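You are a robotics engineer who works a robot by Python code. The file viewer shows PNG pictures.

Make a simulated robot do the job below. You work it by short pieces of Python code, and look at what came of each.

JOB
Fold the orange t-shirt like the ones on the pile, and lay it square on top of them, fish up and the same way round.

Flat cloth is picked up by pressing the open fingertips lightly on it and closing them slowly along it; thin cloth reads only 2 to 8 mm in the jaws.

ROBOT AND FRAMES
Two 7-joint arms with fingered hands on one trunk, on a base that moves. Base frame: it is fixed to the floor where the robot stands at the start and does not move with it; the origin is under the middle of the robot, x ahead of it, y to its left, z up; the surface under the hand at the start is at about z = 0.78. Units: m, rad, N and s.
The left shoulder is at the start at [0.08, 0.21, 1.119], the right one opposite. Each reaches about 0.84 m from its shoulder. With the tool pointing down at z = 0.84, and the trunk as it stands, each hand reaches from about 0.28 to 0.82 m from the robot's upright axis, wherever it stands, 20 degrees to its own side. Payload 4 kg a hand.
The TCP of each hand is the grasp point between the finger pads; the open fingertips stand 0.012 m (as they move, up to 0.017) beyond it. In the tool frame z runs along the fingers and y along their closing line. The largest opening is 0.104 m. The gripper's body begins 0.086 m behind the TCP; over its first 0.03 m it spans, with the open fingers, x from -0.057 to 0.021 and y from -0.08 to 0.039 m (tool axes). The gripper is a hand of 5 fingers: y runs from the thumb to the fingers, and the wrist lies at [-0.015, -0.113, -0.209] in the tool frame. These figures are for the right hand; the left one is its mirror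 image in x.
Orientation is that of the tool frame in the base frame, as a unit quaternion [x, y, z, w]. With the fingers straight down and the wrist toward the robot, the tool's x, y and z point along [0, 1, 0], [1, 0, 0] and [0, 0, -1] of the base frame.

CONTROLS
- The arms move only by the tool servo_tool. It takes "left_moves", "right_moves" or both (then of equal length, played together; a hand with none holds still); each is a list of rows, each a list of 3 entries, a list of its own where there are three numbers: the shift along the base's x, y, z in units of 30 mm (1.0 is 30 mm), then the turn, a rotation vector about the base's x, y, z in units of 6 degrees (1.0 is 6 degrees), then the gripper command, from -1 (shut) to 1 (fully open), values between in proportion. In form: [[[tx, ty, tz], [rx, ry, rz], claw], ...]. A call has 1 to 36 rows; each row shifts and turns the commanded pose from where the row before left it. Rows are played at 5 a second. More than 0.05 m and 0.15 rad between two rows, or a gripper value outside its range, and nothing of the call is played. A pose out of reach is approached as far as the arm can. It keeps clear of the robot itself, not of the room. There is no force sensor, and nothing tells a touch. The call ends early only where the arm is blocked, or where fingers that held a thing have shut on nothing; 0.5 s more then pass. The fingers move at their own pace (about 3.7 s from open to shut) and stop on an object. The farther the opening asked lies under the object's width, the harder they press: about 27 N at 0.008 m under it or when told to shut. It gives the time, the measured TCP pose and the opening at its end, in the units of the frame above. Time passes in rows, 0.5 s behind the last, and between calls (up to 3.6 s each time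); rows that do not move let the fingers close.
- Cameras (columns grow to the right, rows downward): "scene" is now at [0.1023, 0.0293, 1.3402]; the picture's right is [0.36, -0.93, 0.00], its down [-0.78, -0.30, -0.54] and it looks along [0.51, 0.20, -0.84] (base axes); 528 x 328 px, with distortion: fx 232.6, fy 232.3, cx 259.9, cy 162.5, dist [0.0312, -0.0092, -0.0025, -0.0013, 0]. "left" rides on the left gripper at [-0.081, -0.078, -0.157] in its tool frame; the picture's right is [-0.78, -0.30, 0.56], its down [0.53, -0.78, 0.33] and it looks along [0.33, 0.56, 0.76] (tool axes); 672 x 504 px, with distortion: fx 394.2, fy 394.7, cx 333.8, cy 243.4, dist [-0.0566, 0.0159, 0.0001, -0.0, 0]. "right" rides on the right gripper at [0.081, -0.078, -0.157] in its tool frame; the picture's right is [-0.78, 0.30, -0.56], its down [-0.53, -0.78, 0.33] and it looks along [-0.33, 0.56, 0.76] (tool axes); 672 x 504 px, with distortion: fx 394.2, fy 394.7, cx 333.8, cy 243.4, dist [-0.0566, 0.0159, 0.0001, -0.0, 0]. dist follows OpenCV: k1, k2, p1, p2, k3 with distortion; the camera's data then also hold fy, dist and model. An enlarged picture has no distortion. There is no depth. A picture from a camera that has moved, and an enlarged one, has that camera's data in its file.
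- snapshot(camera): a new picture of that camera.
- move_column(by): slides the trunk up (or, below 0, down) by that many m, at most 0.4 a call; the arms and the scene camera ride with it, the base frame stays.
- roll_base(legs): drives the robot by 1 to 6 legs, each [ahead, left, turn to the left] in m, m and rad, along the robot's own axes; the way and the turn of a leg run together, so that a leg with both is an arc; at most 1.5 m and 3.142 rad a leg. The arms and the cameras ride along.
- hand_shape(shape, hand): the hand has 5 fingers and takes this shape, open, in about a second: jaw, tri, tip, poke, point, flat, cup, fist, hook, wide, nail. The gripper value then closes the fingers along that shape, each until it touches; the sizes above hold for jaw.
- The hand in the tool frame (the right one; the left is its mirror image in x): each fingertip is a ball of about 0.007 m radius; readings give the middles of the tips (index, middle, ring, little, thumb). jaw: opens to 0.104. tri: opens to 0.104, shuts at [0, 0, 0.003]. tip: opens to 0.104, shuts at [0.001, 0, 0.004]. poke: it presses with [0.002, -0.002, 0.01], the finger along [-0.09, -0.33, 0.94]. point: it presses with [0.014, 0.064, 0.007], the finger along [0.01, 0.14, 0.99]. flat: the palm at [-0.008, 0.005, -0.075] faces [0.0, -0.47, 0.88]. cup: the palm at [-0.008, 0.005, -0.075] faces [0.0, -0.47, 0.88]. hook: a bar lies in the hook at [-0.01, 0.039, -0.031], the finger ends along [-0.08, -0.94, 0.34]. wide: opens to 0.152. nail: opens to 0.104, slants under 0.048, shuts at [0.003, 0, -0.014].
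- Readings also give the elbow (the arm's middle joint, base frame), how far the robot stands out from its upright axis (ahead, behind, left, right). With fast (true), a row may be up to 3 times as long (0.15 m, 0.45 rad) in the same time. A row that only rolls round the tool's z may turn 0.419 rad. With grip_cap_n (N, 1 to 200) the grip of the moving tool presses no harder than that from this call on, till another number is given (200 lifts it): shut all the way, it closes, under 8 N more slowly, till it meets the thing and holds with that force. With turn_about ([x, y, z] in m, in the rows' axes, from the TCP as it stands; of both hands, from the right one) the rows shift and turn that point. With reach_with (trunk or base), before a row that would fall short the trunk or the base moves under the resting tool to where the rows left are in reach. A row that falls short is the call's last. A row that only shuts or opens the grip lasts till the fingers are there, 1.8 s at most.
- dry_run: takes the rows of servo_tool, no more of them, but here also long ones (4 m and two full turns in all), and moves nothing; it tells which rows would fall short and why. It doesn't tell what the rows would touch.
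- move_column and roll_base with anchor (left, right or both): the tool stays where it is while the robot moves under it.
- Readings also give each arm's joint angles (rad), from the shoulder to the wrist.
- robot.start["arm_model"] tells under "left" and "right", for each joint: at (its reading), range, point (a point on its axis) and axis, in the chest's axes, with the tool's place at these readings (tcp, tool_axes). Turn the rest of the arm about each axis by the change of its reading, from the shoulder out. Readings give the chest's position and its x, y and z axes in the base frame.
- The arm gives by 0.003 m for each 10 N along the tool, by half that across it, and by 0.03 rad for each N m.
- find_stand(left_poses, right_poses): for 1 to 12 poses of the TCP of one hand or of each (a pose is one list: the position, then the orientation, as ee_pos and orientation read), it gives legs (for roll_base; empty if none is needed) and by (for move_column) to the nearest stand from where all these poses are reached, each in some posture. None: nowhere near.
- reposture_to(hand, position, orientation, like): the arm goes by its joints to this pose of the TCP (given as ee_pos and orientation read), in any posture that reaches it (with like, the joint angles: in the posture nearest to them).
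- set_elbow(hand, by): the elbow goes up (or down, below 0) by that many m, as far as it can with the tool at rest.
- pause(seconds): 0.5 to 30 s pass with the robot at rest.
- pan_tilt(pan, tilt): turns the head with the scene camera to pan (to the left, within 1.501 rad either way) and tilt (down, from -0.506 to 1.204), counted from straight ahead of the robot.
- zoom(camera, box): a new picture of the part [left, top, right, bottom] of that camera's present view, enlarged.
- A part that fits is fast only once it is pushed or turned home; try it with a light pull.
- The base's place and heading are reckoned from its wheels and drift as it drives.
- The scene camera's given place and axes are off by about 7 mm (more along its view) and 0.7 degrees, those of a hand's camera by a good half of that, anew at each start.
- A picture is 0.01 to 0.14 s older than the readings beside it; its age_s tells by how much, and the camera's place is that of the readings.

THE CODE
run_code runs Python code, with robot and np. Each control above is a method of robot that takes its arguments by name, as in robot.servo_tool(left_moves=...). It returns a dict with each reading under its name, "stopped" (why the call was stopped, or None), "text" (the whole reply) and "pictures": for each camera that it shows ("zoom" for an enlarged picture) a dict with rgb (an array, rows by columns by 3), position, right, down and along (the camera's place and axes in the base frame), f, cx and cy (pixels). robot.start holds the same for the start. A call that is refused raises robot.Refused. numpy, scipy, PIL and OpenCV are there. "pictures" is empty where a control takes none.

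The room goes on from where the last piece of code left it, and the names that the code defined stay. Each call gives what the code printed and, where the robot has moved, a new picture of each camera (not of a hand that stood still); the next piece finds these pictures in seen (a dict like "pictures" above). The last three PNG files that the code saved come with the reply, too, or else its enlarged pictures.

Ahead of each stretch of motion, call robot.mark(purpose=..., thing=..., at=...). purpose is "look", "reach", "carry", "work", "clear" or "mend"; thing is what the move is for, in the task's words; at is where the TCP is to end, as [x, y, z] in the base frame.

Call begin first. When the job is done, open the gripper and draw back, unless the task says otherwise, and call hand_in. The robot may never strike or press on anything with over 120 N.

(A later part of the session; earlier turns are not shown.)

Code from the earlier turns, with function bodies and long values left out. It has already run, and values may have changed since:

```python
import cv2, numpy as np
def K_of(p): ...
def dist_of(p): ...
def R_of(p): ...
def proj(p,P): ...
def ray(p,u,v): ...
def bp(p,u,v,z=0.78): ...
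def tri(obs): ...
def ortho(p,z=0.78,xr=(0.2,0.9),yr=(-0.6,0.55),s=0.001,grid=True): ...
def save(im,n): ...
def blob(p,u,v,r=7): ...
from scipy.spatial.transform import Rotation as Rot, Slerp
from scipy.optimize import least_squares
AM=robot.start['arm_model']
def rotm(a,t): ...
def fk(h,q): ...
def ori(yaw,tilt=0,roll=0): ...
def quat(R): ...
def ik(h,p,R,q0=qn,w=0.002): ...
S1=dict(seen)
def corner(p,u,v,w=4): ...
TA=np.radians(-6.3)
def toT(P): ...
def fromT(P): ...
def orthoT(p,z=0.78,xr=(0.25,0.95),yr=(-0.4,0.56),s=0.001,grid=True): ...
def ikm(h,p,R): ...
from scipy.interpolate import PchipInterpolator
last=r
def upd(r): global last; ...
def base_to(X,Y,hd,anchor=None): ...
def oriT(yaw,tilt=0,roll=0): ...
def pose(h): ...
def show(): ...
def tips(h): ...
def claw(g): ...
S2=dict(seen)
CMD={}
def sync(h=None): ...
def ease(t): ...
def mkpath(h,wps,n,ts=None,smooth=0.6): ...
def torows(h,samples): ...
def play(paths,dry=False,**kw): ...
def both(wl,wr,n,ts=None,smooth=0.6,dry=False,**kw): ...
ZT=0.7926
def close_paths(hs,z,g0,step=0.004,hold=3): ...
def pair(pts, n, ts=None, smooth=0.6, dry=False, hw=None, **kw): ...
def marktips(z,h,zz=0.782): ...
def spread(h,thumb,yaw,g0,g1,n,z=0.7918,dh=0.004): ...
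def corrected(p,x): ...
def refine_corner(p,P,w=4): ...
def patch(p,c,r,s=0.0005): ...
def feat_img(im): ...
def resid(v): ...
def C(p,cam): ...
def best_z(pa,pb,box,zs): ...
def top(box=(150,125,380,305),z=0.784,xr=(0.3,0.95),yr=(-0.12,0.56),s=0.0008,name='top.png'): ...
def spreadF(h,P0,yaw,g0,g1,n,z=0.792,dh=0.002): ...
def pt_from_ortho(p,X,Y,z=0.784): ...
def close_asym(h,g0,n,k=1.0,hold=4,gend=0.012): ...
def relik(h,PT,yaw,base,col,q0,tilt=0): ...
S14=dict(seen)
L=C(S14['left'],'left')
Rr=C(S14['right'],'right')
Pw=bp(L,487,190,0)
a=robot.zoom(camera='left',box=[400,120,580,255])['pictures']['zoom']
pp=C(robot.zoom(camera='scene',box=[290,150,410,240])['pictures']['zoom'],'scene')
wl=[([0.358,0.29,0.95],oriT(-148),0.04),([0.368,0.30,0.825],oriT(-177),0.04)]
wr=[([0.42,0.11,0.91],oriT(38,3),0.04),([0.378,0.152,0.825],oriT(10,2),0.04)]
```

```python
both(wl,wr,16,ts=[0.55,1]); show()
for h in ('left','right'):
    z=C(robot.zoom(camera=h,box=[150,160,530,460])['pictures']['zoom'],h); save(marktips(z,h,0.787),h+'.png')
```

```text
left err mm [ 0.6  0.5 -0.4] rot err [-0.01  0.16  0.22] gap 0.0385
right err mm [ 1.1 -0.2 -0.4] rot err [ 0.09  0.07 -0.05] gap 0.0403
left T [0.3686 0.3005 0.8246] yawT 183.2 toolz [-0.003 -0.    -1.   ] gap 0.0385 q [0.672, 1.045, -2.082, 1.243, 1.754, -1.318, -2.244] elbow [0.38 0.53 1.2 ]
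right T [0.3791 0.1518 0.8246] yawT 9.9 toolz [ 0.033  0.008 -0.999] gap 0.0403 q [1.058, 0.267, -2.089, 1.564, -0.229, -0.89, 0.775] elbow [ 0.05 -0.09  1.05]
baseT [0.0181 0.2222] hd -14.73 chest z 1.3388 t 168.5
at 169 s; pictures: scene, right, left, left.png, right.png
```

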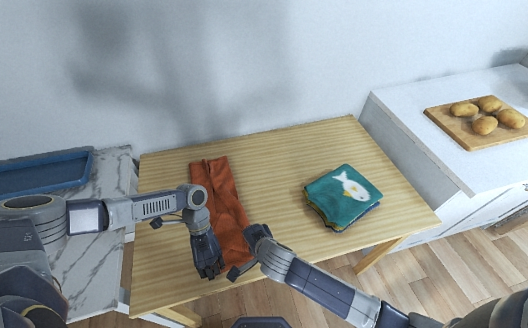

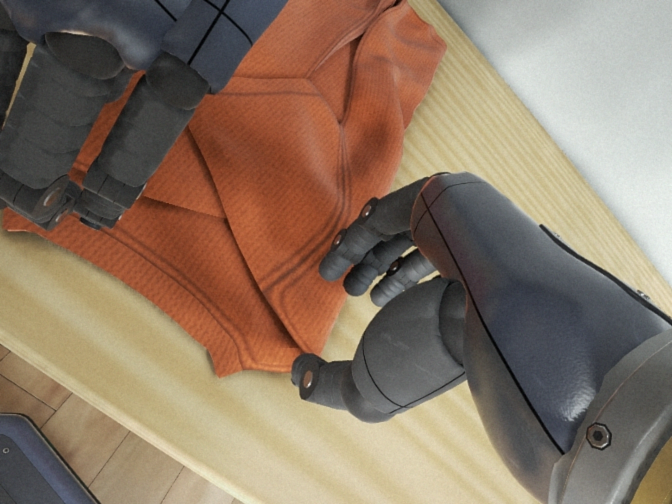

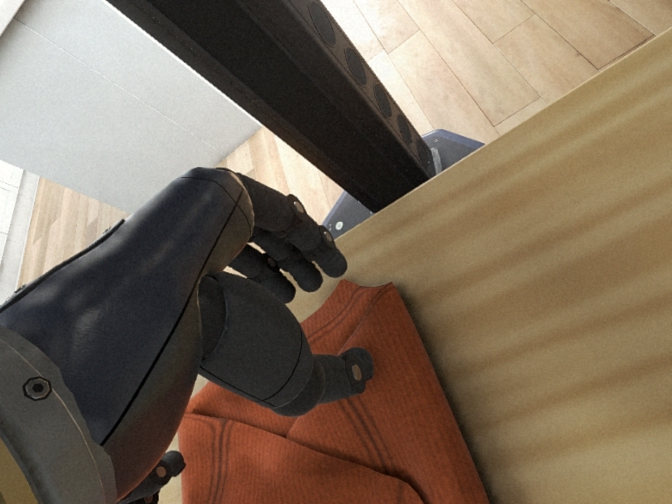

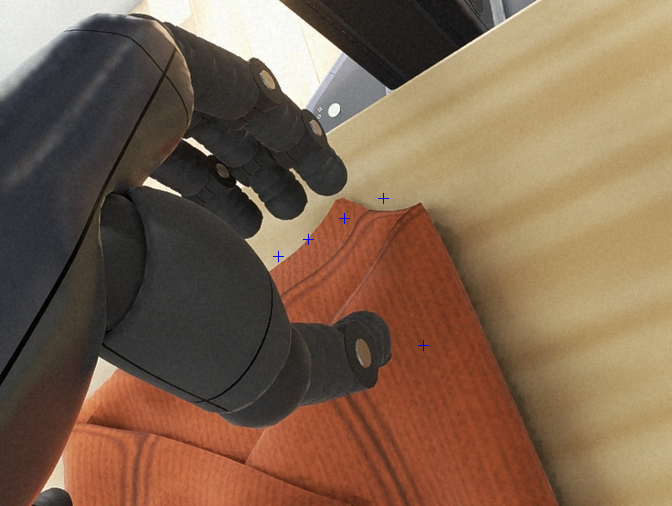

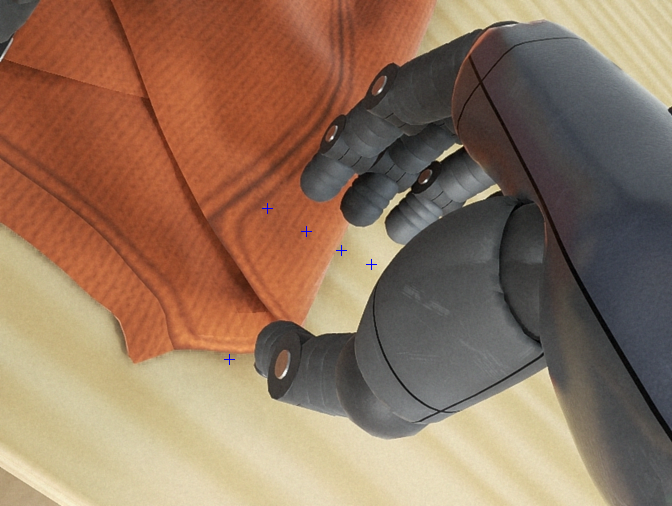

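```python
both([([0.369,0.297,ZT-0.001],None,0.042)],[([0.379,0.155,ZT-0.001],None,0.042)],5)
play(close_paths(['left','right'],ZT-0.0012,0.042,hold=4),grip_cap_n=12)
for h in ('left','right'): print(last[h+'_fingertips'])
a=robot.zoom(camera='left',box=[220,210,480,410])['pictures']['zoom']
b=robot.zoom(camera='right',box=[60,160,434,440])['pictures']['zoom']
```

```text
left err mm [-0.1 -0.1  2.1] rot err [-0.06 -0.25  0.22] gap 0.042
right err mm [ 1.  -0.3  1.7] rot err [ 0.07 -0.35 -0.05] gap 0.042
left err mm [0.6 0.1 0.9] rot err [-0.01  0.16  0.06] gap 0.0112
right err mm [1.7 0.7 2.2] rot err [ 0.22 -0.32  0.11] gap 0.0123
[[-0.0066, 0.0123, 0.0032], [0.011, 0.0107, 0.0019], [0.0279, 0.0085, 0.0], [0.0433, 0.0117, -0.0119], [-0.0006, -0.0043, 0.0002]]
[[0.0062, 0.0124, 0.0039], [-0.011, 0.0129, 0.0032], [-0.0286, 0.009, -0.0002], [-0.0428, 0.0108, -0.0117], [0.0022, -0.0053, 0.0006]]
at 174 s; pictures: scene, right, left, 190_zoom.png, 191_zoom.png
```

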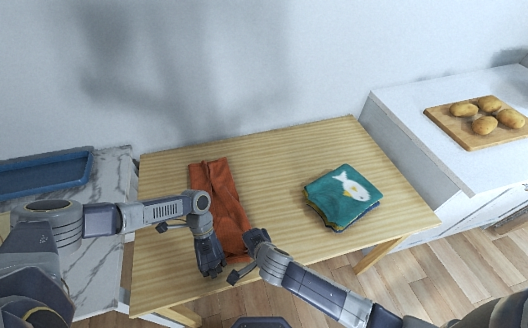

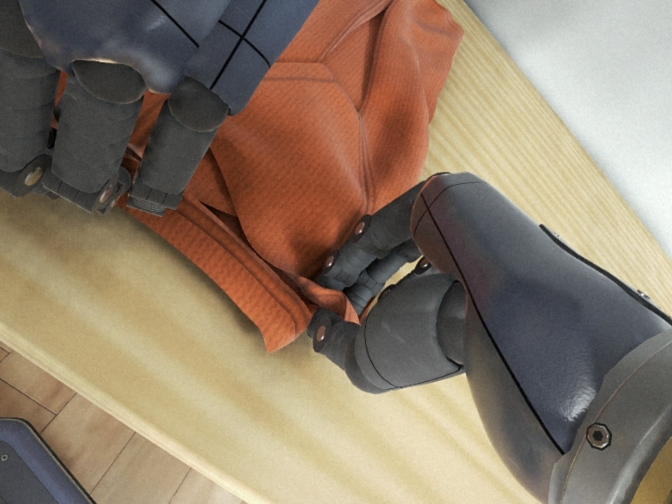

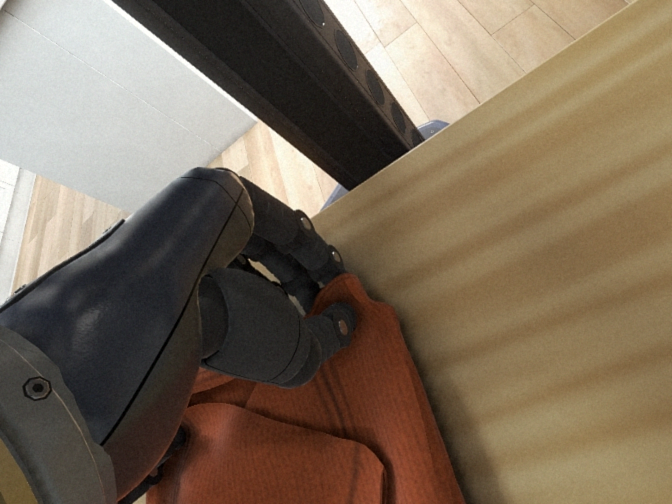

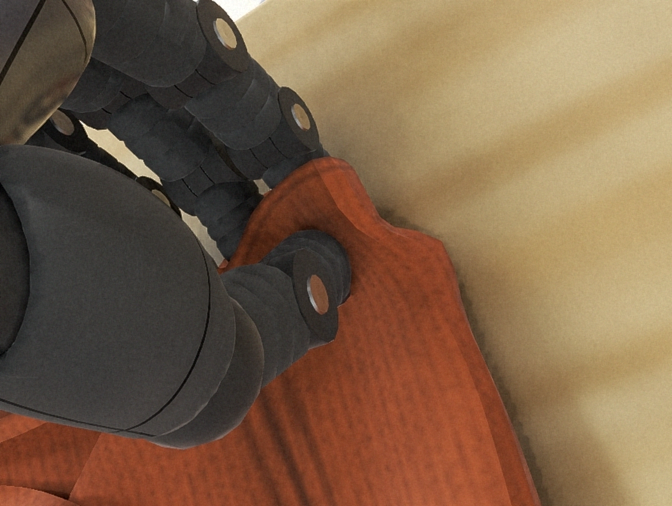

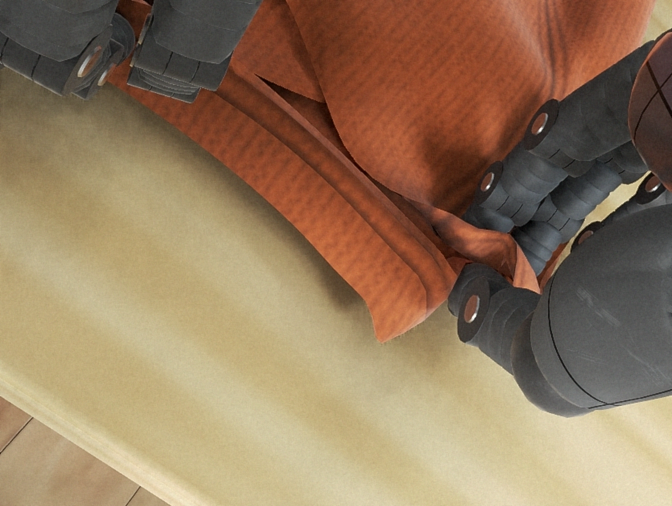

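```python
PL=toT(CMD['left'][0]);PR=toT(CMD['right'][0]); M0=(PL+PR)/2
OFF={'left':(PL-M0)*[1,1,0]*0.985,'right':(PR-M0)*[1,1,0]*0.985}; RR0={h:CMD[h][1].copy() for h in CMD}
PF=[M0.copy(),0.0]
def carry(pts,n,ts=None,smooth=0.6,dry=False,**kw):
    """pts: (M (T frame), theta deg); rigid motion of the pair"""
    Ms=np.array([PF[0]]+[np.array(p[0],float) for p in pts]); th=np.array([PF[1]]+[p[1] for p in pts])
    if ts is None:
        d=np.r_[0,np.cumsum(np.linalg.norm(np.diff(Ms,axis=0),axis=1)+0.002*np.abs(np.diff(th)))]; tt=d/d[-1]
    else: tt=np.r_[0,ts]
    t=np.arange(1,n+1)/n; t=np.clip((1-smooth)*t+smooth*ease(t),0,1)
    Mi=PchipInterpolator(tt,Ms)(t); ti=PchipInterpolator(tt,th)(t); paths={}
    for h in ('left','right'):
        paths[h]=[(fromT(m+rotm([0,0,1],np.radians(a))@OFF[h]),rotm([0,0,1],np.radians(a))@RR0[h],CMD[h][2]) for m,a in zip(Mi,ti)]
    r=play(paths,dry=dry,**kw)
    if not dry: PF[0]=Mi[-1].copy(); PF[1]=float(ti[-1])
    return r
robot.mark(purpose='carry',thing='orange t-shirt, onto the pile',at=fromT([0.44,-0.10,1.29]).tolist())
carry([([0.385,0.226,0.85],0),([0.43,0.226,1.02],3)],13)
for h in ('left','right'): print(last[h+'_fingertips'])
a=robot.zoom(camera='scene',box=[150,140,310,290])['pictures']['zoom']
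```

```text
left err mm [1.  1.1 0. ] rot err [ 0.    0.   -0.19] gap 0.007
right err mm [ 1.3  0.3 -0.1] rot err [-0.21  0.1  -0.22] gap 0.0088
[[-0.0066, 0.0116, 0.0041], [0.0102, 0.0081, 0.0032], [0.0283, 0.0056, -0.0007], [0.043, 0.0086, -0.012], [-0.0014, -0.0029, 0.0003]]
[[0.0059, 0.0108, 0.0042], [-0.0109, 0.0111, 0.002], [-0.0288, 0.0065, -0.0004], [-0.0434, 0.0094, -0.0119], [0.0012, -0.0054, 0.0013]]
at 178 s; pictures: scene, right, left, 194_zoom.png
```

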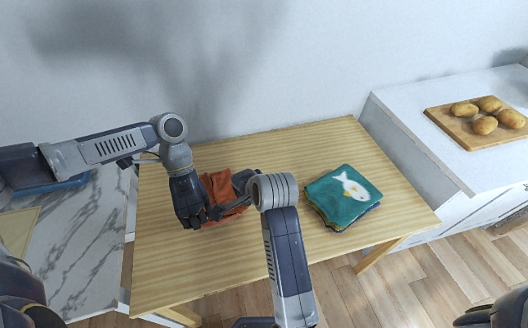

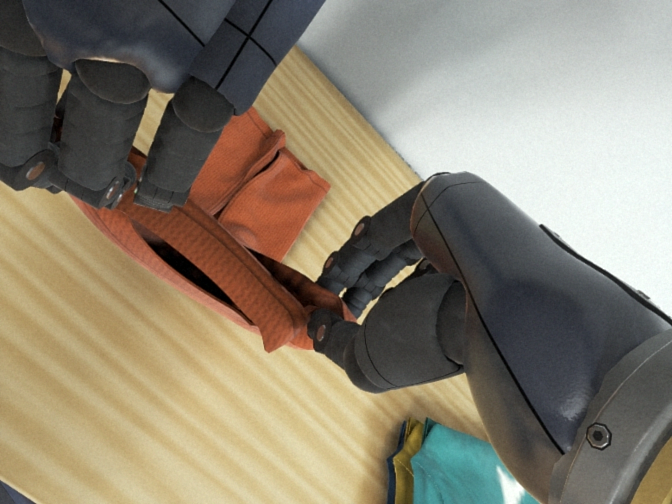

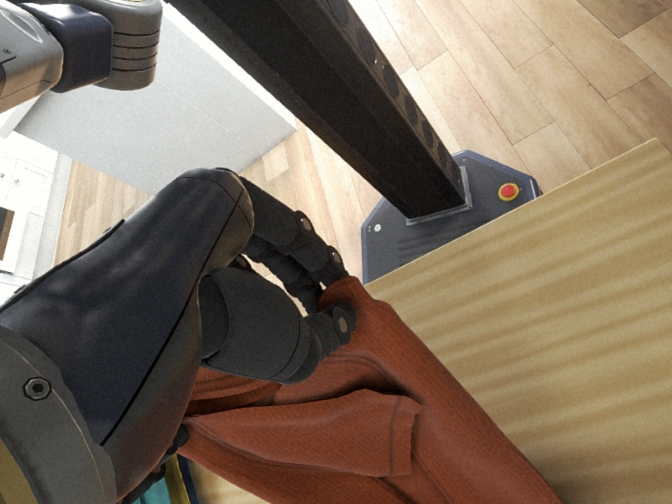

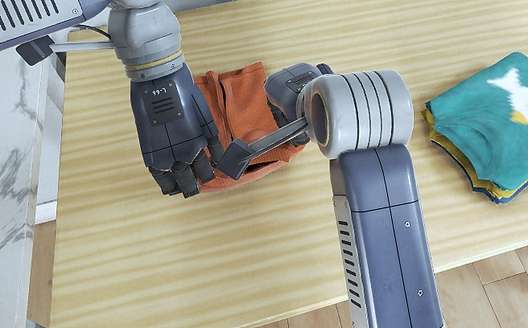

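```python
L=C(seen['left'],'left')
for u,v in [(297,131),(225,171),(160,212)]: print(np.round(toT(bp(L,u,v,0)),2))
# where the pair must be, relative to the robot, to end above the pile's collar end after the drive
B2=(0.0,-0.20,18.0); C0=np.array([0.444,-0.104,0])
bx,by,hd=last['robot x, y, heading']; bT=toT([bx,by,0]); hd0=np.degrees(hd-TA)
rel=rotm([0,0,1],-np.radians(B2[2]))@(C0-np.array([B2[0],B2[1],0])); Mnow=bT+rotm([0,0,1],np.radians(hd0))@rel
TH=107.5-2.5-(B2[2]-hd0); print(rel,Mnow,TH)
lift=[([0.455,0.222,1.17],10),([0.46,0.20,1.27],30),([Mnow[0],Mnow[1],1.295],TH)]
carry(lift,26,ts=[0.3,0.58,1],dry=True)
```

```text
[-0.99 -0.25  0.  ]
[-1.08 -0.75  0.  ]
[-1.14 -1.33  0.  ]
[ 0.45193472 -0.04590212  0.        ] [0.44354042 0.06294454 0.        ] 72.27244891869879
max step 0.022 rot 0.076
left hand would fall short: row 20, 21, 22, 23, 24, 25, 26 (row 20: the arm would meet the robot's body; short by 0.013 m and 0.052 rad; another posture of the arm reaches the last pose; with reach_with the robot looks for a place from which the rows are in reach)
right hand would fall short: row 10, 11, 12, 13, 14, 15, 16, 17, 18, 19, 20, 21, 22, 23, 24, 25, 26 (row 10: joint 1, 2 at its end (1 is at the shoulder); short by 0.012 m and 0.017 rad; another posture of the arm reaches the last pose; with reach_with the robot looks for a place from which the rows are in reach)
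left fingertips at the last pose, as now bent (base frame): [[0.372, 0.029, 1.291], [0.388, 0.026, 1.292], [0.406, 0.023, 1.295], [0.42, 0.015, 1.307], [0.383, 0.041, 1.294]]
right fingertips at the last pose, as now bent (base frame): [[0.511, 0.003, 1.291], [0.528, -0.002, 1.292], [0.543, -0.01, 1.295], [0.558, -0.012, 1.307], [0.512, -0.014, 1.294]]
at 178 s; pictures: scene
```

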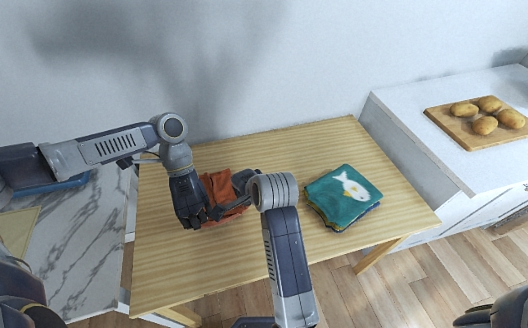

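```python
show()
def swivel_scan(h,P,R,base,col):
    bx,by,hd=base; d=rotm([0,0,1],-np.radians(hd))@np.array([P[0]-bx,P[1]-by,0]); d[2]=P[2]-1.119-col
    Rr_=rotm([0,0,1],-np.radians(hd)-TA)@R; out=[]
    for q2 in (0.4,0.7,1.0,1.3,1.6,1.9,2.1):
        rg=np.array(AM[h]['range']); q0=np.array([0.6,q2,-1.4,1.6,1.2,-1.3,0.0 if h=='right' else -1.2])
        def fn(q):
            Pp,RR,_=fk(h,q); return np.r_[Pp-d,0.2*Rot.from_matrix(RR@Rr_.T).as_rotvec(),0.05*(q[1]-q2),0.0005*(q-q0)]
        s=least_squares(fn,q0,bounds=(rg[:,0]+0.02,rg[:,1]-0.02)); e=np.linalg.norm(s.fun[:7])
        if e<0.002: out.append((np.round(s.x,2).tolist(),np.round(fk(h,s.x)[2][3],2).tolist()))
    return out
b1=(0.018,0.222,-14.7)
for M,th in ((PF[0],PF[1]),(lift[0][0],10),(lift[1][0],30),(lift[2][0],TH)):
    print(M,th)
    for h in ('left','right'):
        Rz=rotm([0,0,1],np.radians(th))
        for o in swivel_scan(h,np.array(M)+Rz@OFF[h],Rz@RR0[h],b1,0.22): print('  ',h,o)
```

```text
left T [0.4224 0.2966 1.02  ] yawT 185.8 toolz [ 0.  0. -1.] gap 0.007 q [0.724, 1.431, -1.81, 1.478, 2.03, -1.614, -2.058] elbow [0.4  0.55 1.3 ]
right T [0.4399 0.1567 1.0199] yawT 12.8 toolz [ 0.032  0.004 -0.999] gap 0.0088 q [1.578, -0.559, -1.963, 1.859, -0.382, -1.368, -0.286] elbow [0.06 0.15 1.08]
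baseT [0.0181 0.2222] hd -14.73 chest z 1.339 t 177.4
[0.43  0.226 1.02 ] 3.0000000000000004
   left ([0.74, 1.3, -1.67, 1.46, 1.89, -1.73, -2.02], [0.28, 0.42, -0.08])
   left ([0.65, 1.6, -2.01, 1.46, 2.24, -1.46, -2.16], [0.3, 0.4, 0.02])
   left ([0.41, 1.9, -2.5, 1.46, 2.75, -1.23, -2.48], [0.33, 0.33, 0.11])
   right ([0.05, 0.4, -0.85, 1.85, 0.06, -1.47, 0.39], [0.18, -0.23, -0.28])
   right ([0.34, 0.7, -1.35, 1.85, 0.28, -1.42, 0.72], [0.25, -0.29, -0.23])
   right ([0.37, 1.0, -1.61, 1.85, 0.44, -1.31, 1.01], [0.31, -0.32, -0.16])
   right ([0.33, 1.3, -1.82, 1.85, 0.58, -1.16, 1.29], [0.35, -0.32, -0.08])
   right ([0.21, 1.6, -2.05, 1.85, 0.68, -0.97, 1.59], [0.37, -0.29, 0.02])
   right ([-0.01, 1.9, -2.37, 1.85, 0.71, -0.73, 1.97], [0.36, -0.22, 0.11])
[0.455, 0.222, 1.17] 10
   left ([0.74, 1.6, -1.46, 1.46, 2.22, -1.87, -1.8], [0.29, 0.42, 0.01])
   left ([0.72, 1.9, -1.81, 1.46, 2.52, -1.66, -2.02], [0.28, 0.41, 0.1])
   left ([0.63, 2.1, -2.09, 1.46, 2.75, -1.56, -2.21], [0.27, 0.37, 0.16])
   right ([0.07, 1.0, -0.84, 1.8, 0.59, -1.73, 0.49], [0.32, -0.24, -0.17])
   right ([0.27, 1.3, -1.21, 1.8, 0.88, -1.49, 0.75], [0.35, -0.31, -0.09])
   right ([0.34, 1.6, -1.46, 1.8, 1.1, -1.23, 0.92], [0.35, -0.33, 0.01])
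   right ([0.34, 1.9, -1.7, 1.8, 1.28, -0.96, 1.05], [0.34, -0.32, 0.1])
   right ([0.29, 2.1, -1.89, 1.8, 1.4, -0.76, 1.11], [0.32, -0.3, 0.16])
[0.46, 0.2, 1.27] 30
   left ([0.7, 1.6, -1.09, 1.49, 2.26, -1.92, -1.22], [0.3, 0.41, 0.0])
   left ([0.8, 1.9, -1.42, 1.49, 2.55, -1.7, -1.46], [0.26, 0.43, 0.1])
   left ([0.81, 2.1, -1.63, 1.49, 2.75, -1.61, -1.64], [0.24, 0.41, 0.15])
   right ([0.07, 1.3, -0.66, 1.53, 1.0, -1.75, 0.11], [0.36, -0.24, -0.1])
   right ([0.31, 1.6, -1.1, 1.53, 1.41, -1.38, 0.25], [0.36, -0.32, -0.0])
   right ([0.41, 1.9, -1.42, 1.53, 1.74, -1.07, 0.25], [0.33, -0.34, 0.09])
   right ([0.42, 2.1, -1.62, 1.53, 1.99, -0.88, 0.18], [0.31, -0.34, 0.15])
[np.float64(0.4435404170277201), np.float64(0.06294453737906847), 1.295] 72.27244891869879
   left ([-0.02, 1.3, -0.5, 1.61, 1.34, -1.97, -0.2], [0.36, 0.21, -0.1])
   left ([0.31, 1.6, -0.98, 1.61, 1.78, -1.53, -0.19], [0.36, 0.31, -0.0])
   left ([0.45, 1.9, -1.27, 1.61, 2.12, -1.22, -0.32], [0.33, 0.35, 0.09])
   left ([0.5, 2.1, -1.45, 1.61, 2.38, -1.06, -0.46], [0.3, 0.35, 0.15])
   right ([0.32, 1.6, -0.93, 1.03, 1.83, -1.73, -0.86], [0.36, -0.32, -0.0])
   right ([0.44, 1.9, -1.49, 1.03, 2.4, -1.45, -1.02], [0.33, -0.35, 0.1])
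   right ([0.42, 2.1, -1.86, 1.03, 2.79, -1.35, -1.2], [0.3, -0.33, 0.16])
at 178 s; pictures: none, as the robot has not moved
```

```python
qc=np.array(last['right_joint angles']); Pc,Rc,pts=fk('right',qc); print(np.round(pts[3],3),np.round(pts[5],3))
rg=np.array(AM['right']['range']); chain=[qc]
for q2 in np.arange(qc[1]+0.1,1.45,0.1):
    q0=chain[-1]
    def fn(q):
        Pp,RR,_=fk('right',q); return np.r_[Pp-Pc,0.2*Rot.from_matrix(RR@Rc.T).as_rotvec(),0.05*(q[1]-q2),0.0002*(q-q0)]
    s=least_squares(fn,q0,bounds=(rg[:,0],rg[:,1])); chain.append(s.x)
    print(np.round(s.x,2),round(np.linalg.norm(s.fun[:7]),4),np.round(fk('right',s.x)[2][3],3))
def dev(qa,qb): 
    o=[fk('right',qa+(qb-qa)*t) for t in np.linspace(0,1,11)]
    return round(max(np.linalg.norm(x[0]-Pc) for x in o),4), round(max(np.degrees(Rot.from_matrix(x[1]@Rc.T).magnitude()) for x in o),1)
for k in (3,5,8,12,16): print(k,dev(chain[0],chain[k]))
```

```text
[ 0.061 -0.059 -0.258] [ 0.321 -0.025 -0.112]
[ 1.68 -0.46 -2.14  1.86 -0.32 -1.41 -0.18] 0.0 [ 0.076 -0.087 -0.274]
[ 1.87 -0.37 -2.39  1.86 -0.25 -1.44 -0.07] 0.0005 [ 0.093 -0.117 -0.285]
[ 1.87 -0.36 -2.4   1.87 -0.24 -1.43 -0.06] 0.0052 [ 0.092 -0.121 -0.286]
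[ 1.87 -0.34 -2.41  1.87 -0.24 -1.42 -0.05] 0.0099 [ 0.091 -0.124 -0.287]
[ 1.87 -0.33 -2.41  1.88 -0.23 -1.41 -0.04] 0.0145 [ 0.09  -0.128 -0.288]
[ 1.87 -0.32 -2.42  1.88 -0.23 -1.41 -0.03] 0.0192 [ 0.089 -0.131 -0.29 ]
[ 1.87 -0.31 -2.43  1.89 -0.22 -1.4  -0.02] 0.0239 [ 0.088 -0.135 -0.291]
[ 1.87 -0.29 -2.43  1.89 -0.22 -1.39 -0.01] 0.0286 [ 0.087 -0.139 -0.292]
[ 1.87 -0.28 -2.44  1.9  -0.21 -1.38 -0.  ] 0.0332 [ 0.086 -0.142 -0.292]
[ 1.87 -0.27 -2.44  1.91 -0.21 -1.37  0.01] 0.0379 [ 0.085 -0.146 -0.293]
[ 1.87 -0.26 -2.45  1.91 -0.2  -1.36  0.02] 0.0426 [ 0.084 -0.149 -0.294]
[ 1.87 -0.24 -2.45  1.92 -0.2  -1.35  0.02] 0.0473 [ 0.083 -0.153 -0.295]
[ 1.87 -0.23 -2.46  1.92 -0.2  -1.35  0.03] 0.0519 [ 0.082 -0.156 -0.296]
[ 1.87 -0.22 -2.46  1.93 -0.19 -1.34  0.04] 0.0566 [ 0.081 -0.16  -0.296]
[ 1.87 -0.21 -2.46  1.93 -0.19 -1.33  0.05] 0.0613 [ 0.08  -0.164 -0.297]
[ 1.87 -0.19 -2.47  1.94 -0.18 -1.32  0.06] 0.066 [ 0.079 -0.167 -0.297]
[ 1.87 -0.18 -2.47  1.94 -0.18 -1.31  0.07] 0.0707 [ 0.078 -0.171 -0.298]
[ 1.87 -0.17 -2.48  1.95 -0.17 -1.3   0.07] 0.0753 [ 0.077 -0.174 -0.298]
[ 1.87 -0.16 -2.48  1.95 -0.17 -1.29  0.08] 0.08 [ 0.076 -0.178 -0.299]
[ 1.87 -0.14 -2.48  1.96 -0.17 -1.28  0.09] 0.0847 [ 0.075 -0.181 -0.299]
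3 (np.float64(0.0104), np.float64(1.5))
5 (np.float64(0.0108), np.float64(2.1))
8 (np.float64(0.0115), np.float64(3.0))
12 (np.float64(0.013), np.float64(4.3))
16 (np.float64(0.015), np.float64(5.6))
at 178 s; pictures: none, as the robot has not moved
```

```python
Rb=rotm([0,0,1],np.radians(-14.73))
def sols(Pc,Rc):
    out=[]
    for q1 in np.arange(-0.3,1.85,0.15):
        for q2s in (0.2,0.6,1.2):
            q0=np.array([q1,q2s,-1.0-q1*0.6,1.85,0.0,-1.4,0.5])
            def fn(q):
                Pp,RR,_=fk('right',q); return np.r_[Pp-Pc,0.2*Rot.from_matrix(RR@Rc.T).as_rotvec(),0.05*(q[0]-q1),0.0002*(q-q0)]
            s=least_squares(fn,np.clip(q0,rg[:,0]+0.01,rg[:,1]-0.01),bounds=(rg[:,0],rg[:,1]))
            if np.linalg.norm(s.fun[:7])<0.001 and s.x[1]>0 and not any(np.abs(s.x-o).max()<0.03 for o in out): out.append(s.x)
    return out
def wander(qa,qb):
    o=[fk('right',qa+(qb-qa)*t) for t in np.linspace(0,1,21)]; P0_,R0_=o[0][0],o[0][1]
    d=np.array([Rb@(x[0]-P0_) for x in o]); i=np.argmax(np.linalg.norm(d,axis=1))
    return np.round(d[i],3), round(max(np.degrees(Rot.from_matrix(x[1]@R0_.T).magnitude()) for x in o),1)
for q in sols(Pc,Rc): print(np.round(q,2),np.round(fk('right',q)[2][3],2),wander(qc,q))
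```

```text
[-0.3   0.31 -0.42  1.86 -0.04 -1.49  0.25] [ 0.15 -0.2  -0.29] (array([-0.106, -0.057, -0.12 ]), np.float64(17.8))
[-0.15  0.34 -0.6   1.86 -0.01 -1.49  0.31] [ 0.16 -0.21 -0.29] (array([-0.102, -0.049, -0.116]), np.float64(16.6))
[ 0.    0.38 -0.79  1.86  0.04 -1.49  0.38] [ 0.18 -0.23 -0.28] (array([-0.097, -0.042, -0.111]), np.float64(15.4))
[ 0.15  0.46 -1.01  1.86  0.11 -1.48  0.47] [ 0.2  -0.25 -0.27] (array([-0.092, -0.037, -0.107]), np.float64(14.1))
[ 0.3   0.63 -1.27  1.86  0.23 -1.45  0.66] [ 0.24 -0.28 -0.25] (array([-0.086, -0.033, -0.105]), np.float64(12.5))
at 178 s; pictures: none, as the robot has not moved
```

```python
def track(q0,P,R):
    def fn(q):
        Pp,RR,_=fk('right',q); return np.r_[Pp-P,0.2*Rot.from_matrix(RR@R.T).as_rotvec(),0.001*(q-q0)]
    return least_squares(fn,q0,bounds=(rg[:,0]-1e-3,rg[:,1]+1e-3)).x
def manifold(q,P,R,sgn=1,N=70):
    out=[q]; prev=None
    for i in range(N):
        def f6(q):
            Pp,RR,_=fk('right',q); return np.r_[Pp-P,0.2*Rot.from_matrix(RR@R.T).as_rotvec()]
        J=np.array([(f6(q+1e-5*e)-f6(q))/1e-5 for e in np.eye(7)]).T; nvec=np.linalg.svd(J)[2][-1]
        if prev is None: nvec*=np.sign(nvec[1])*sgn
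        elif nvec@prev<0: nvec=-nvec
        prev=nvec; qq=q+0.08*nvec
        if (qq<rg[:,0]).any() or (qq>rg[:,1]).any(): break
        q=track(qq,P,R); out.append(q)
    return out
for dz,dx in ((0.12,0),(0.12,0.04),(0.12,0.08),(0.22,0)):
    q=qc.copy()
    for t in np.linspace(0,1,7)[1:]: q=track(q,Pc-np.array([dx,0,dz])*t,Rc)
    m=manifold(q,Pc-np.array([dx,0,dz]),Rc); print('dz',dz,'dx',dx,len(m))
    for q in m[::5]: print('   ',np.round(q,2),np.round(fk('right',q)[2][3],2))
```

```text
dz 0.12 dx 0 11
    [ 1.4  -0.31 -1.8   1.62 -0.23 -1.01 -0.12] [ 0.04 -0.13 -0.29]
    [ 1.58 -0.2  -2.1   1.62 -0.19 -1.04  0.02] [ 0.06 -0.16 -0.3 ]
    [ 1.83 -0.15 -2.4   1.62 -0.16 -1.05  0.09] [ 0.07 -0.18 -0.3 ]
dz 0.12 dx 0.04 18
    [ 0.96 -0.15 -1.57  1.72 -0.24 -1.04  0.12] [ 0.04 -0.19 -0.3 ]
    [ 1.13 -0.03 -1.84  1.72 -0.2  -1.07  0.26] [ 0.06 -0.21 -0.3 ]
    [ 1.4  -0.02 -2.13  1.72 -0.19 -1.07  0.28] [ 0.06 -0.22 -0.3 ]
    [ 1.68 -0.01 -2.42  1.72 -0.19 -1.07  0.28] [ 0.06 -0.22 -0.3 ]
dz 0.12 dx 0.08 43
    [ 0.64 -0.37 -1.18  1.81 -0.35 -0.98  0.01] [-0.02 -0.16 -0.28]
    [ 0.37 -0.21 -1.06  1.81 -0.31 -1.04  0.2 ] [ 0.01 -0.2  -0.29]
    [ 0.07 -0.13 -0.84  1.81 -0.29 -1.06  0.3 ] [ 0.02 -0.22 -0.3 ]
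    [-0.23 -0.1  -0.58  1.81 -0.28 -1.07  0.35] [ 0.03 -0.23 -0.3 ]
    [-0.52 -0.09 -0.31  1.81 -0.27 -1.08  0.38] [ 0.04 -0.24 -0.3 ]
    [-0.81 -0.09 -0.04  1.81 -0.26 -1.09  0.41] [ 0.05 -0.25 -0.3 ]
    [-1.1  -0.09  0.23  1.81 -0.26 -1.1   0.44] [ 0.05 -0.25 -0.3 ]
    [-1.4  -0.1   0.5   1.81 -0.25 -1.1   0.47] [ 0.06 -0.26 -0.3 ]
    [-1.69 -0.12  0.77  1.81 -0.24 -1.11  0.52] [ 0.07 -0.26 -0.3 ]
dz 0.22 dx 0 11
    [ 1.41 -0.26 -1.78  1.31 -0.21 -0.69 -0.09] [ 0.05 -0.14 -0.29]
    [ 1.59 -0.16 -2.08  1.31 -0.19 -0.71  0.07] [ 0.06 -0.17 -0.3 ]
    [ 1.82 -0.12 -2.39  1.31 -0.18 -0.72  0.15] [ 0.07 -0.19 -0.3 ]
at 178 s; pictures: none, as the robot has not moved
```

```python
upd(robot.move_column(by=0.12,anchor='both')); show(); print(last['trunk travel left (down, up)'])
qc=np.array(last['right_joint angles']); Pc,Rc,pts=fk('right',qc)
def outer(P,R,q2,q1g):
    q0=np.array([q1g,q2,-1.8,1.65,0.0,-1.05,0.6])
    def fn(q):
        Pp,RR,_=fk('right',q); return np.r_[Pp-P,0.2*Rot.from_matrix(RR@R.T).as_rotvec(),0.05*(q[1]-q2),0.0002*(q-q0)]
    s=least_squares(fn,q0,bounds=(rg[:,0],rg[:,1])); return s.x,np.linalg.norm(s.fun[:7])
for dx in (0,0.02,0.04,0.06):
    q=qc.copy()
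    for t in np.linspace(0,1,5)[1:]: q=track(q,Pc-np.array([dx,0,0])*t,Rc)
    print('dx',dx,np.round(q,2))
    for q2 in (0.15,0.3,0.5,0.8,1.1):
        qo,e=outer(Pc-np.array([dx,0,0]),Rc,q2,0.7); print('    ',np.round(qo,2),round(e,4),np.round(fk('right',qo)[2][3],2),wander(q,qo))
```

```text
left T [0.4216 0.2962 1.0191] yawT 185.8 toolz [ 0.  0. -1.] gap 0.007 q [0.653, 1.206, -1.96, 1.253, 1.878, -1.461, -2.217] elbow [0.4  0.53 1.36]
right T [0.4399 0.1568 1.0188] yawT 12.8 toolz [ 0.03   0.004 -1.   ] gap 0.0088 q [1.414, -0.304, -1.826, 1.614, -0.229, -1.012, -0.11] elbow [0.03 0.08 1.17]
baseT [0.0181 0.2222] hd -14.73 chest z 1.4589 t 179.9
[-0.834, 0.006]
dx 0 [ 1.41 -0.3  -1.83  1.61 -0.23 -1.01 -0.11]
     [ 0.01  0.15 -0.75  1.61 -0.09 -1.07  0.3 ] 0.0 [ 0.11 -0.23 -0.3 ] (array([-0.054, -0.027, -0.052]), np.float64(7.3))
     [ 0.41  0.3  -1.31  1.61 -0.02 -1.08  0.5 ] 0.0 [ 0.15 -0.26 -0.29] (array([-0.046, -0.018, -0.045]), np.float64(5.7))
     [ 0.48  0.5  -1.57  1.61  0.07 -1.07  0.73] 0.0 [ 0.2  -0.3  -0.26] (array([-0.047, -0.018, -0.046]), np.float64(5.5))
     [ 0.42  0.8  -1.81  1.61  0.19 -1.04  1.07] 0.0 [ 0.27 -0.32 -0.21] (array([-0.054, -0.018, -0.053]), np.float64(5.5))
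     [ 0.29  1.1  -2.04  1.61  0.3  -0.96  1.44] 0.0 [ 0.33 -0.31 -0.13] (array([-0.067, -0.011, -0.062]), np.float64(6.3))
dx 0.02 [ 1.25 -0.21 -1.77  1.67 -0.23 -1.03  0.02]
     [ 0.39  0.15 -1.2   1.67 -0.11 -1.08  0.39] 0.0 [ 0.11 -0.24 -0.3 ] (array([-0.025, -0.012, -0.025]), np.float64(3.4))
     [ 0.54  0.3  -1.49  1.67 -0.05 -1.1   0.57] 0.0 [ 0.14 -0.27 -0.29] (array([-0.025, -0.01 , -0.024]), np.float64(3.1))
     [ 0.54  0.5  -1.67  1.67  0.03 -1.1   0.79] 0.0 [ 0.19 -0.3  -0.26] (array([-0.027, -0.011, -0.027]), np.float64(3.2))
     [ 0.44  0.8  -1.87  1.67  0.15 -1.07  1.14] 0.0 [ 0.27 -0.32 -0.2 ] (array([-0.034, -0.009, -0.033]), np.float64(3.5))
     [ 0.28  1.1  -2.08  1.67  0.26 -1.    1.51] 0.0 [ 0.33 -0.3  -0.13] (array([-0.047,  0.   , -0.041]), np.float64(5.0))
dx 0.04 [ 1.07 -0.05 -1.77  1.72 -0.21 -1.06  0.24]
     [ 0.68  0.15 -1.56  1.72 -0.14 -1.1   0.46] 0.0 [ 0.1  -0.25 -0.3 ] (array([-0.006, -0.003, -0.006]), np.float64(0.8))
     [ 0.66  0.3  -1.66  1.72 -0.08 -1.11  0.63] 0.0 [ 0.14 -0.28 -0.29] (array([-0.008, -0.004, -0.008]), np.float64(1.0))
     [ 0.58  0.5  -1.77  1.72 -0.01 -1.12  0.85] 0.0 [ 0.19 -0.31 -0.26] (array([-0.012, -0.004, -0.012]), np.float64(1.4))
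     [ 0.44  0.8  -1.93  1.72  0.11 -1.11  1.2 ] 0.0 [ 0.27 -0.32 -0.2 ] (array([-0.019, -0.001, -0.017]), np.float64(2.1))
     [ 0.27  1.1  -2.11  1.72  0.23 -1.05  1.57] 0.0 [ 0.34 -0.3  -0.13] (array([-0.032,  0.007, -0.025]), np.float64(4.2))
dx 0.06 [ 1.07  0.11 -1.96  1.76 -0.19 -1.1   0.47]
     [ 0.96  0.15 -1.88  1.76 -0.18 -1.11  0.52] 0.0 [ 0.09 -0.26 -0.3 ] (array([-0., -0., -0.]), np.float64(0.1))
     [ 0.77  0.3  -1.82  1.76 -0.12 -1.13  0.69] 0.0 [ 0.13 -0.29 -0.29] (array([-0.004, -0.002, -0.004]), np.float64(0.5))
     [ 0.62  0.5  -1.86  1.76 -0.05 -1.15  0.91] 0.0 [ 0.19 -0.31 -0.26] (array([-0.009, -0.005, -0.009]), np.float64(1.2))
     [ 0.44  0.8  -1.98  1.76  0.08 -1.15  1.26] 0.0 [ 0.27 -0.32 -0.2 ] (array([-0.019, -0.007, -0.018]), np.float64(2.3))
     [ 0.25  1.1  -2.15  1.76  0.2  -1.1   1.64] 0.0 [ 0.34 -0.29 -0.13] (array([-0.034, -0.004, -0.029]), np.float64(4.1))
at 180 s; pictures: scene
```

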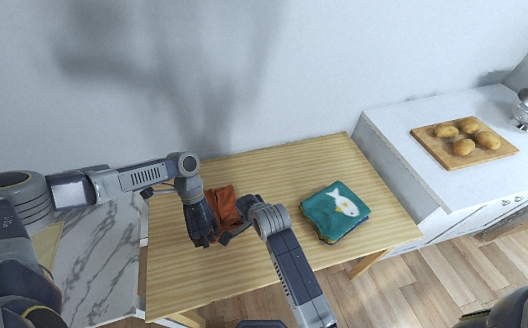

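```python
robot.mark(purpose='carry',thing='orange t-shirt, onto the pile',at=fromT([0.44,-0.10,1.29]).tolist())
carry([([0.366,0.224,1.02],3)],6); show()
if last['right_joint angles'][1]>0.05:
    upd(robot.set_elbow(hand='right',by=0.17)); show()
```

```text
left err mm [ 0.9  1.1 -0.1] rot err [ 0.16  0.02 -0.19] gap 0.007
right err mm [ 1.3  0.3 -0.6] rot err [-0.21  0.1  -0.22] gap 0.0088
left T [0.3583 0.2947 1.0199] yawT 185.8 toolz [-0.     0.003 -1.   ] gap 0.007 q [0.744, 1.192, -2.042, 1.499, 1.817, -1.356, -2.061] elbow [0.39 0.55 1.36]
right T [0.3759 0.1547 1.0194] yawT 12.8 toolz [ 0.032  0.004 -0.999] gap 0.0088 q [1.044, 0.26, -2.007, 1.799, -0.126, -1.103, 0.588] elbow [ 0.05 -0.09  1.17]
baseT [0.0181 0.2223] hd -14.73 chest z 1.4597 t 181.8
left T [0.359  0.2946 1.0197] yawT 185.8 toolz [-0.     0.003 -1.   ] gap 0.007 q [0.745, 1.196, -2.042, 1.504, 1.817, -1.356, -2.058] elbow [0.39 0.55 1.36]
right T [0.3757 0.1549 1.0194] yawT 12.8 toolz [ 0.032  0.004 -0.999] gap 0.0088 q [0.323, 1.103, -2.189, 1.806, 0.162, -1.089, 1.632] elbow [ 0.26 -0.17  1.33]
baseT [0.0181 0.2223] hd -14.73 chest z 1.4588 t 183.7
at 184 s; pictures: scene, right, left
```

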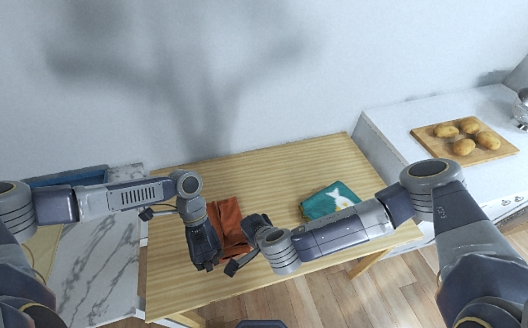

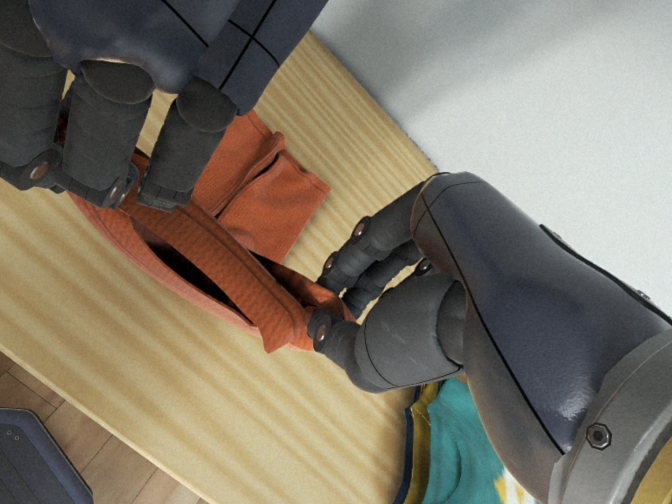

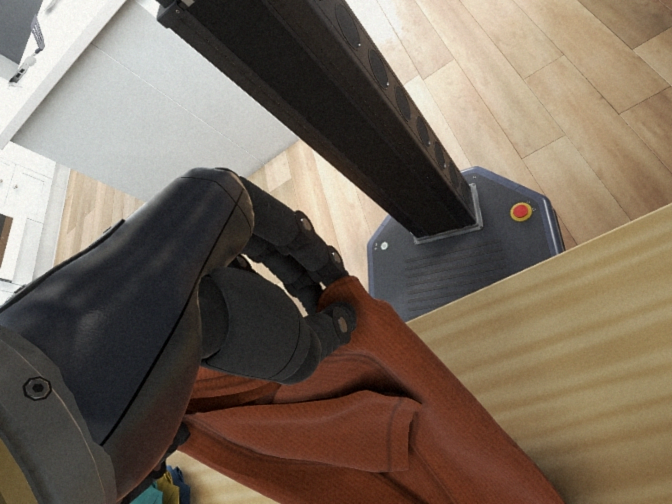

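```python
lift=[([0.42,0.224,1.17],6),([0.45,0.21,1.27],22),([Mnow[0],Mnow[1],1.295],TH)]
carry(lift,28,ts=[0.3,0.55,1],dry=True)
```

```text
max step 0.025 rot 0.078
every row is in reach
left fingertips at the last pose, as now bent (base frame): [[0.373, 0.029, 1.291], [0.389, 0.026, 1.292], [0.406, 0.022, 1.295], [0.42, 0.015, 1.307], [0.383, 0.041, 1.294]]
right fingertips at the last pose, as now bent (base frame): [[0.511, 0.003, 1.291], [0.528, -0.002, 1.292], [0.543, -0.01, 1.295], [0.558, -0.012, 1.307], [0.512, -0.014, 1.294]]
at 184 s; pictures: scene
```

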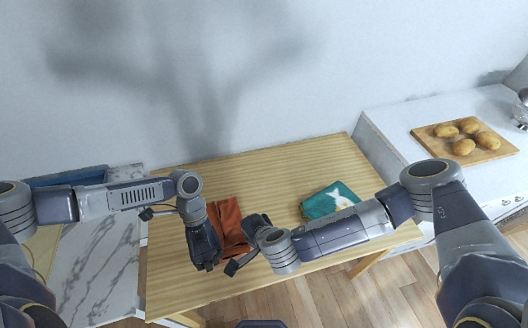

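```python
carry(lift,28,ts=[0.3,0.55,1]); show()
for h in ('left','right'): print(last[h+'_fingertips'])
```

```text
left err mm [ 0.9  0.7 -0.6] rot err [-0.11  0.12 -0.06] gap 0.007
right err mm [ 0.9  0.7 -0.4] rot err [ 0.19  0.13 -0.22] gap 0.0088
left T [0.3764 0.0803 1.2944] yawT -104.8 toolz [-0.002 -0.002 -1.   ] gap 0.007 q [0.478, 1.876, -1.651, 1.778, 2.103, -0.826, -0.415] elbow [0.42 0.49 1.55]
right T [0.5125 0.047  1.2946] yawT 82.0 toolz [ 0.003  0.038 -0.999] gap 0.0088 q [0.473, 1.517, -1.332, 1.196, 1.997, -1.384, -0.984] elbow [ 0.25 -0.22  1.44]
baseT [0.0181 0.2222] hd -14.73 chest z 1.4594 t 190.6
[[-0.0062, 0.0108, 0.0039], [0.0122, 0.01, 0.0034], [0.0283, 0.0056, -0.0007], [0.043, 0.0086, -0.012], [-0.0002, -0.0031, 0.0011]]
[[0.0059, 0.0108, 0.0042], [-0.0113, 0.0098, 0.0028], [-0.0288, 0.0065, -0.0004], [-0.0434, 0.0094, -0.0119], [0.0019, -0.005, 0.0016]]
at 191 s; pictures: scene, right, left
```

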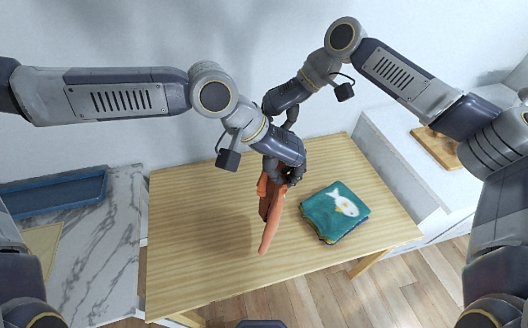

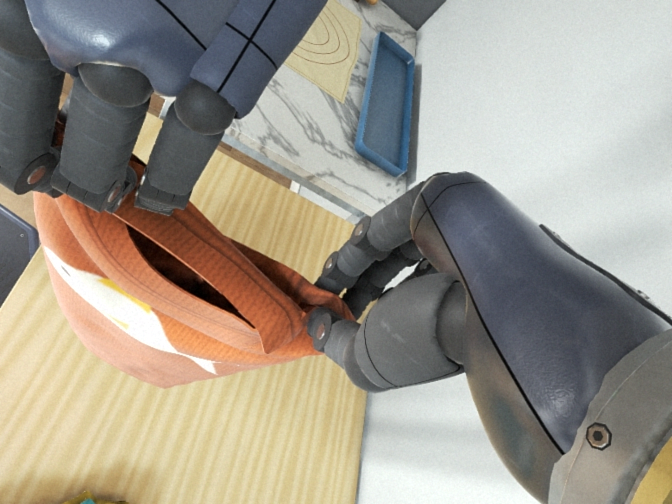

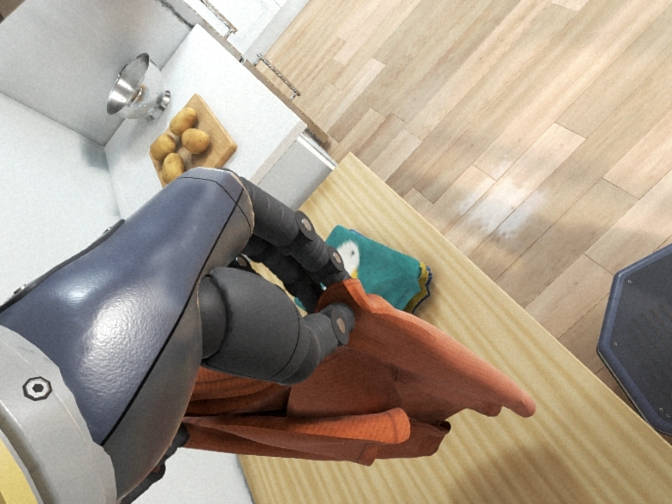

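```python
S15=dict(seen)
a=C(robot.zoom(camera='scene',box=[205,165,355,260])['pictures']['zoom'],'scene')
b=C(robot.zoom(camera='left',box=[280,290,560,500])['pictures']['zoom'],'left')
c=C(robot.zoom(camera='right',box=[20,170,360,425])['pictures']['zoom'],'right')
```

```text
at 192 s; pictures: 207_zoom.png, 208_zoom.png, 209_zoom.png
```

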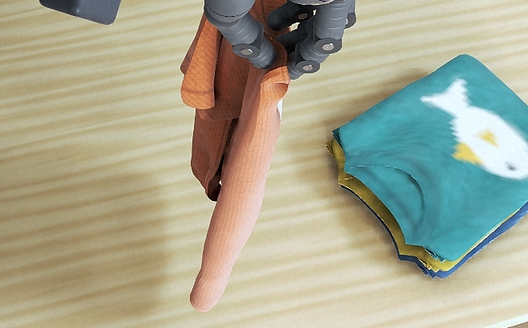

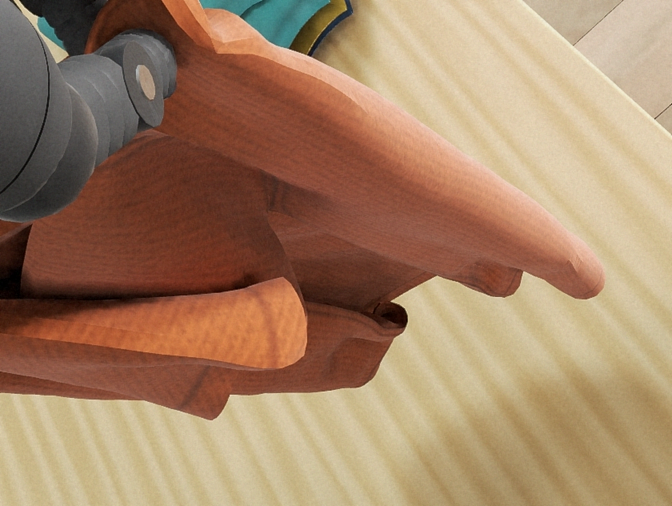

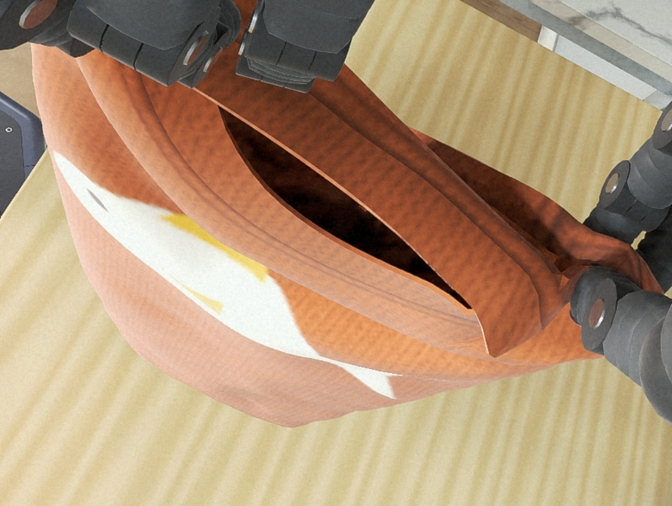

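```python
X,e=tri([(a,203,303),(b,592,283)]); print('near fold bottom',toT(X),e)
X,e=tri([(a,214,195),(b,395,315)]); print('far flap corner',toT(X),e)
X,e=tri([(a,194,172),(b,368,383)]); print('far flap 2',toT(X),e)
X,e=tri([(a,197,104),(b,302,350)]); print('sleeve tip',toT(X),e)
X,e=tri([(a,181,70),(b,213,418)]); print('cuff corner',toT(X),e)
for z in (0.84,0.85,0.86):
    print(z,[np.round(toT(bp(b,u,v,z))[:2],3) for u,v in [(600,285),(510,292),(437,277),(400,315),(368,383)]],[np.round(toT(bp(c,u,v,z))[:2],3) for u,v in [(290,427),(400,405)]])
```

```text
near fold bottom [0.39702625 0.11675181 0.80723154] [0.0032257689146837753, 0.003225768914683769]
far flap corner [0.49424542 0.07303862 0.85270534] [0.0011330306562531219, 0.0011330306562530982]
far flap 2 [0.55360288 0.08176621 0.79759758] [0.0003232391909718864, 0.0003232391909718833]
sleeve tip [0.45048908 0.10756585 1.12698489] [0.002516128754076157, 0.0025161287540762067]
cuff corner [0.50243557 0.10453182 1.10558437] [0.0019010859708434842, 0.0019010859708433535]
0.84 [array([0.39 , 0.126]), array([0.433, 0.1  ]), array([0.462, 0.069]), array([0.496, 0.071]), array([0.538, 0.088])] [array([0.532, 0.053]), array([0.606, 0.088])]
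0.85 [array([0.389, 0.127]), array([0.431, 0.102]), array([0.46 , 0.071]), array([0.493, 0.073]), array([0.535, 0.09 ])] [array([0.53 , 0.051]), array([0.603, 0.087])]
0.86 [array([0.388, 0.128]), array([0.429, 0.103]), array([0.457, 0.073]), array([0.49 , 0.075]), array([0.531, 0.091])] [array([0.528, 0.05 ]), array([0.599, 0.085])]
at 192 s; pictures: none, as the robot has not moved
```

```python
carry([(PF[0]+[0,0,0.04],PF[1])],5)
def base_carry(X,Y,hd):
    h0=last['robot x, y, heading'][2]; Pold={h:pose(h) for h in CMD}
    base_to(X,Y,hd); dth=last['robot x, y, heading'][2]-h0
    sync()
    PF[1]+=np.degrees(dth); PF[0]=(toT(CMD['left'][0])+toT(CMD['right'][0]))/2
base_carry(*B2); show(); print(PF)
```

```text
left err mm [ 1.   0.1 -0.1] rot err [-0.11  0.12 -0.06] gap 0.007
right err mm [1.3 0.6 0.2] rot err [ 0.19  0.02 -0.22] gap 0.0088
left T [ 0.3763 -0.1273  1.3344] yawT -73.4 toolz [-0.002 -0.    -1.   ] gap 0.007 q [0.476, 1.766, -1.414, 1.745, 1.979, -1.068, -0.312] elbow [0.21 0.25 1.51]
right T [ 0.5099 -0.0845  1.3348] yawT 113.5 toolz [-0.018  0.035 -0.999] gap 0.0088 q [0.461, 1.6, -1.297, 1.166, 2.051, -1.438, -0.955] elbow [ 0.43 -0.44  1.46]
baseT [-0.004  -0.1936] hd 16.73 chest z 1.4585 t 197.3
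[array([ 0.44314278, -0.10586133,  1.3346    ]), np.float64(103.72783187138097)]
at 197 s; pictures: scene, right, left
```

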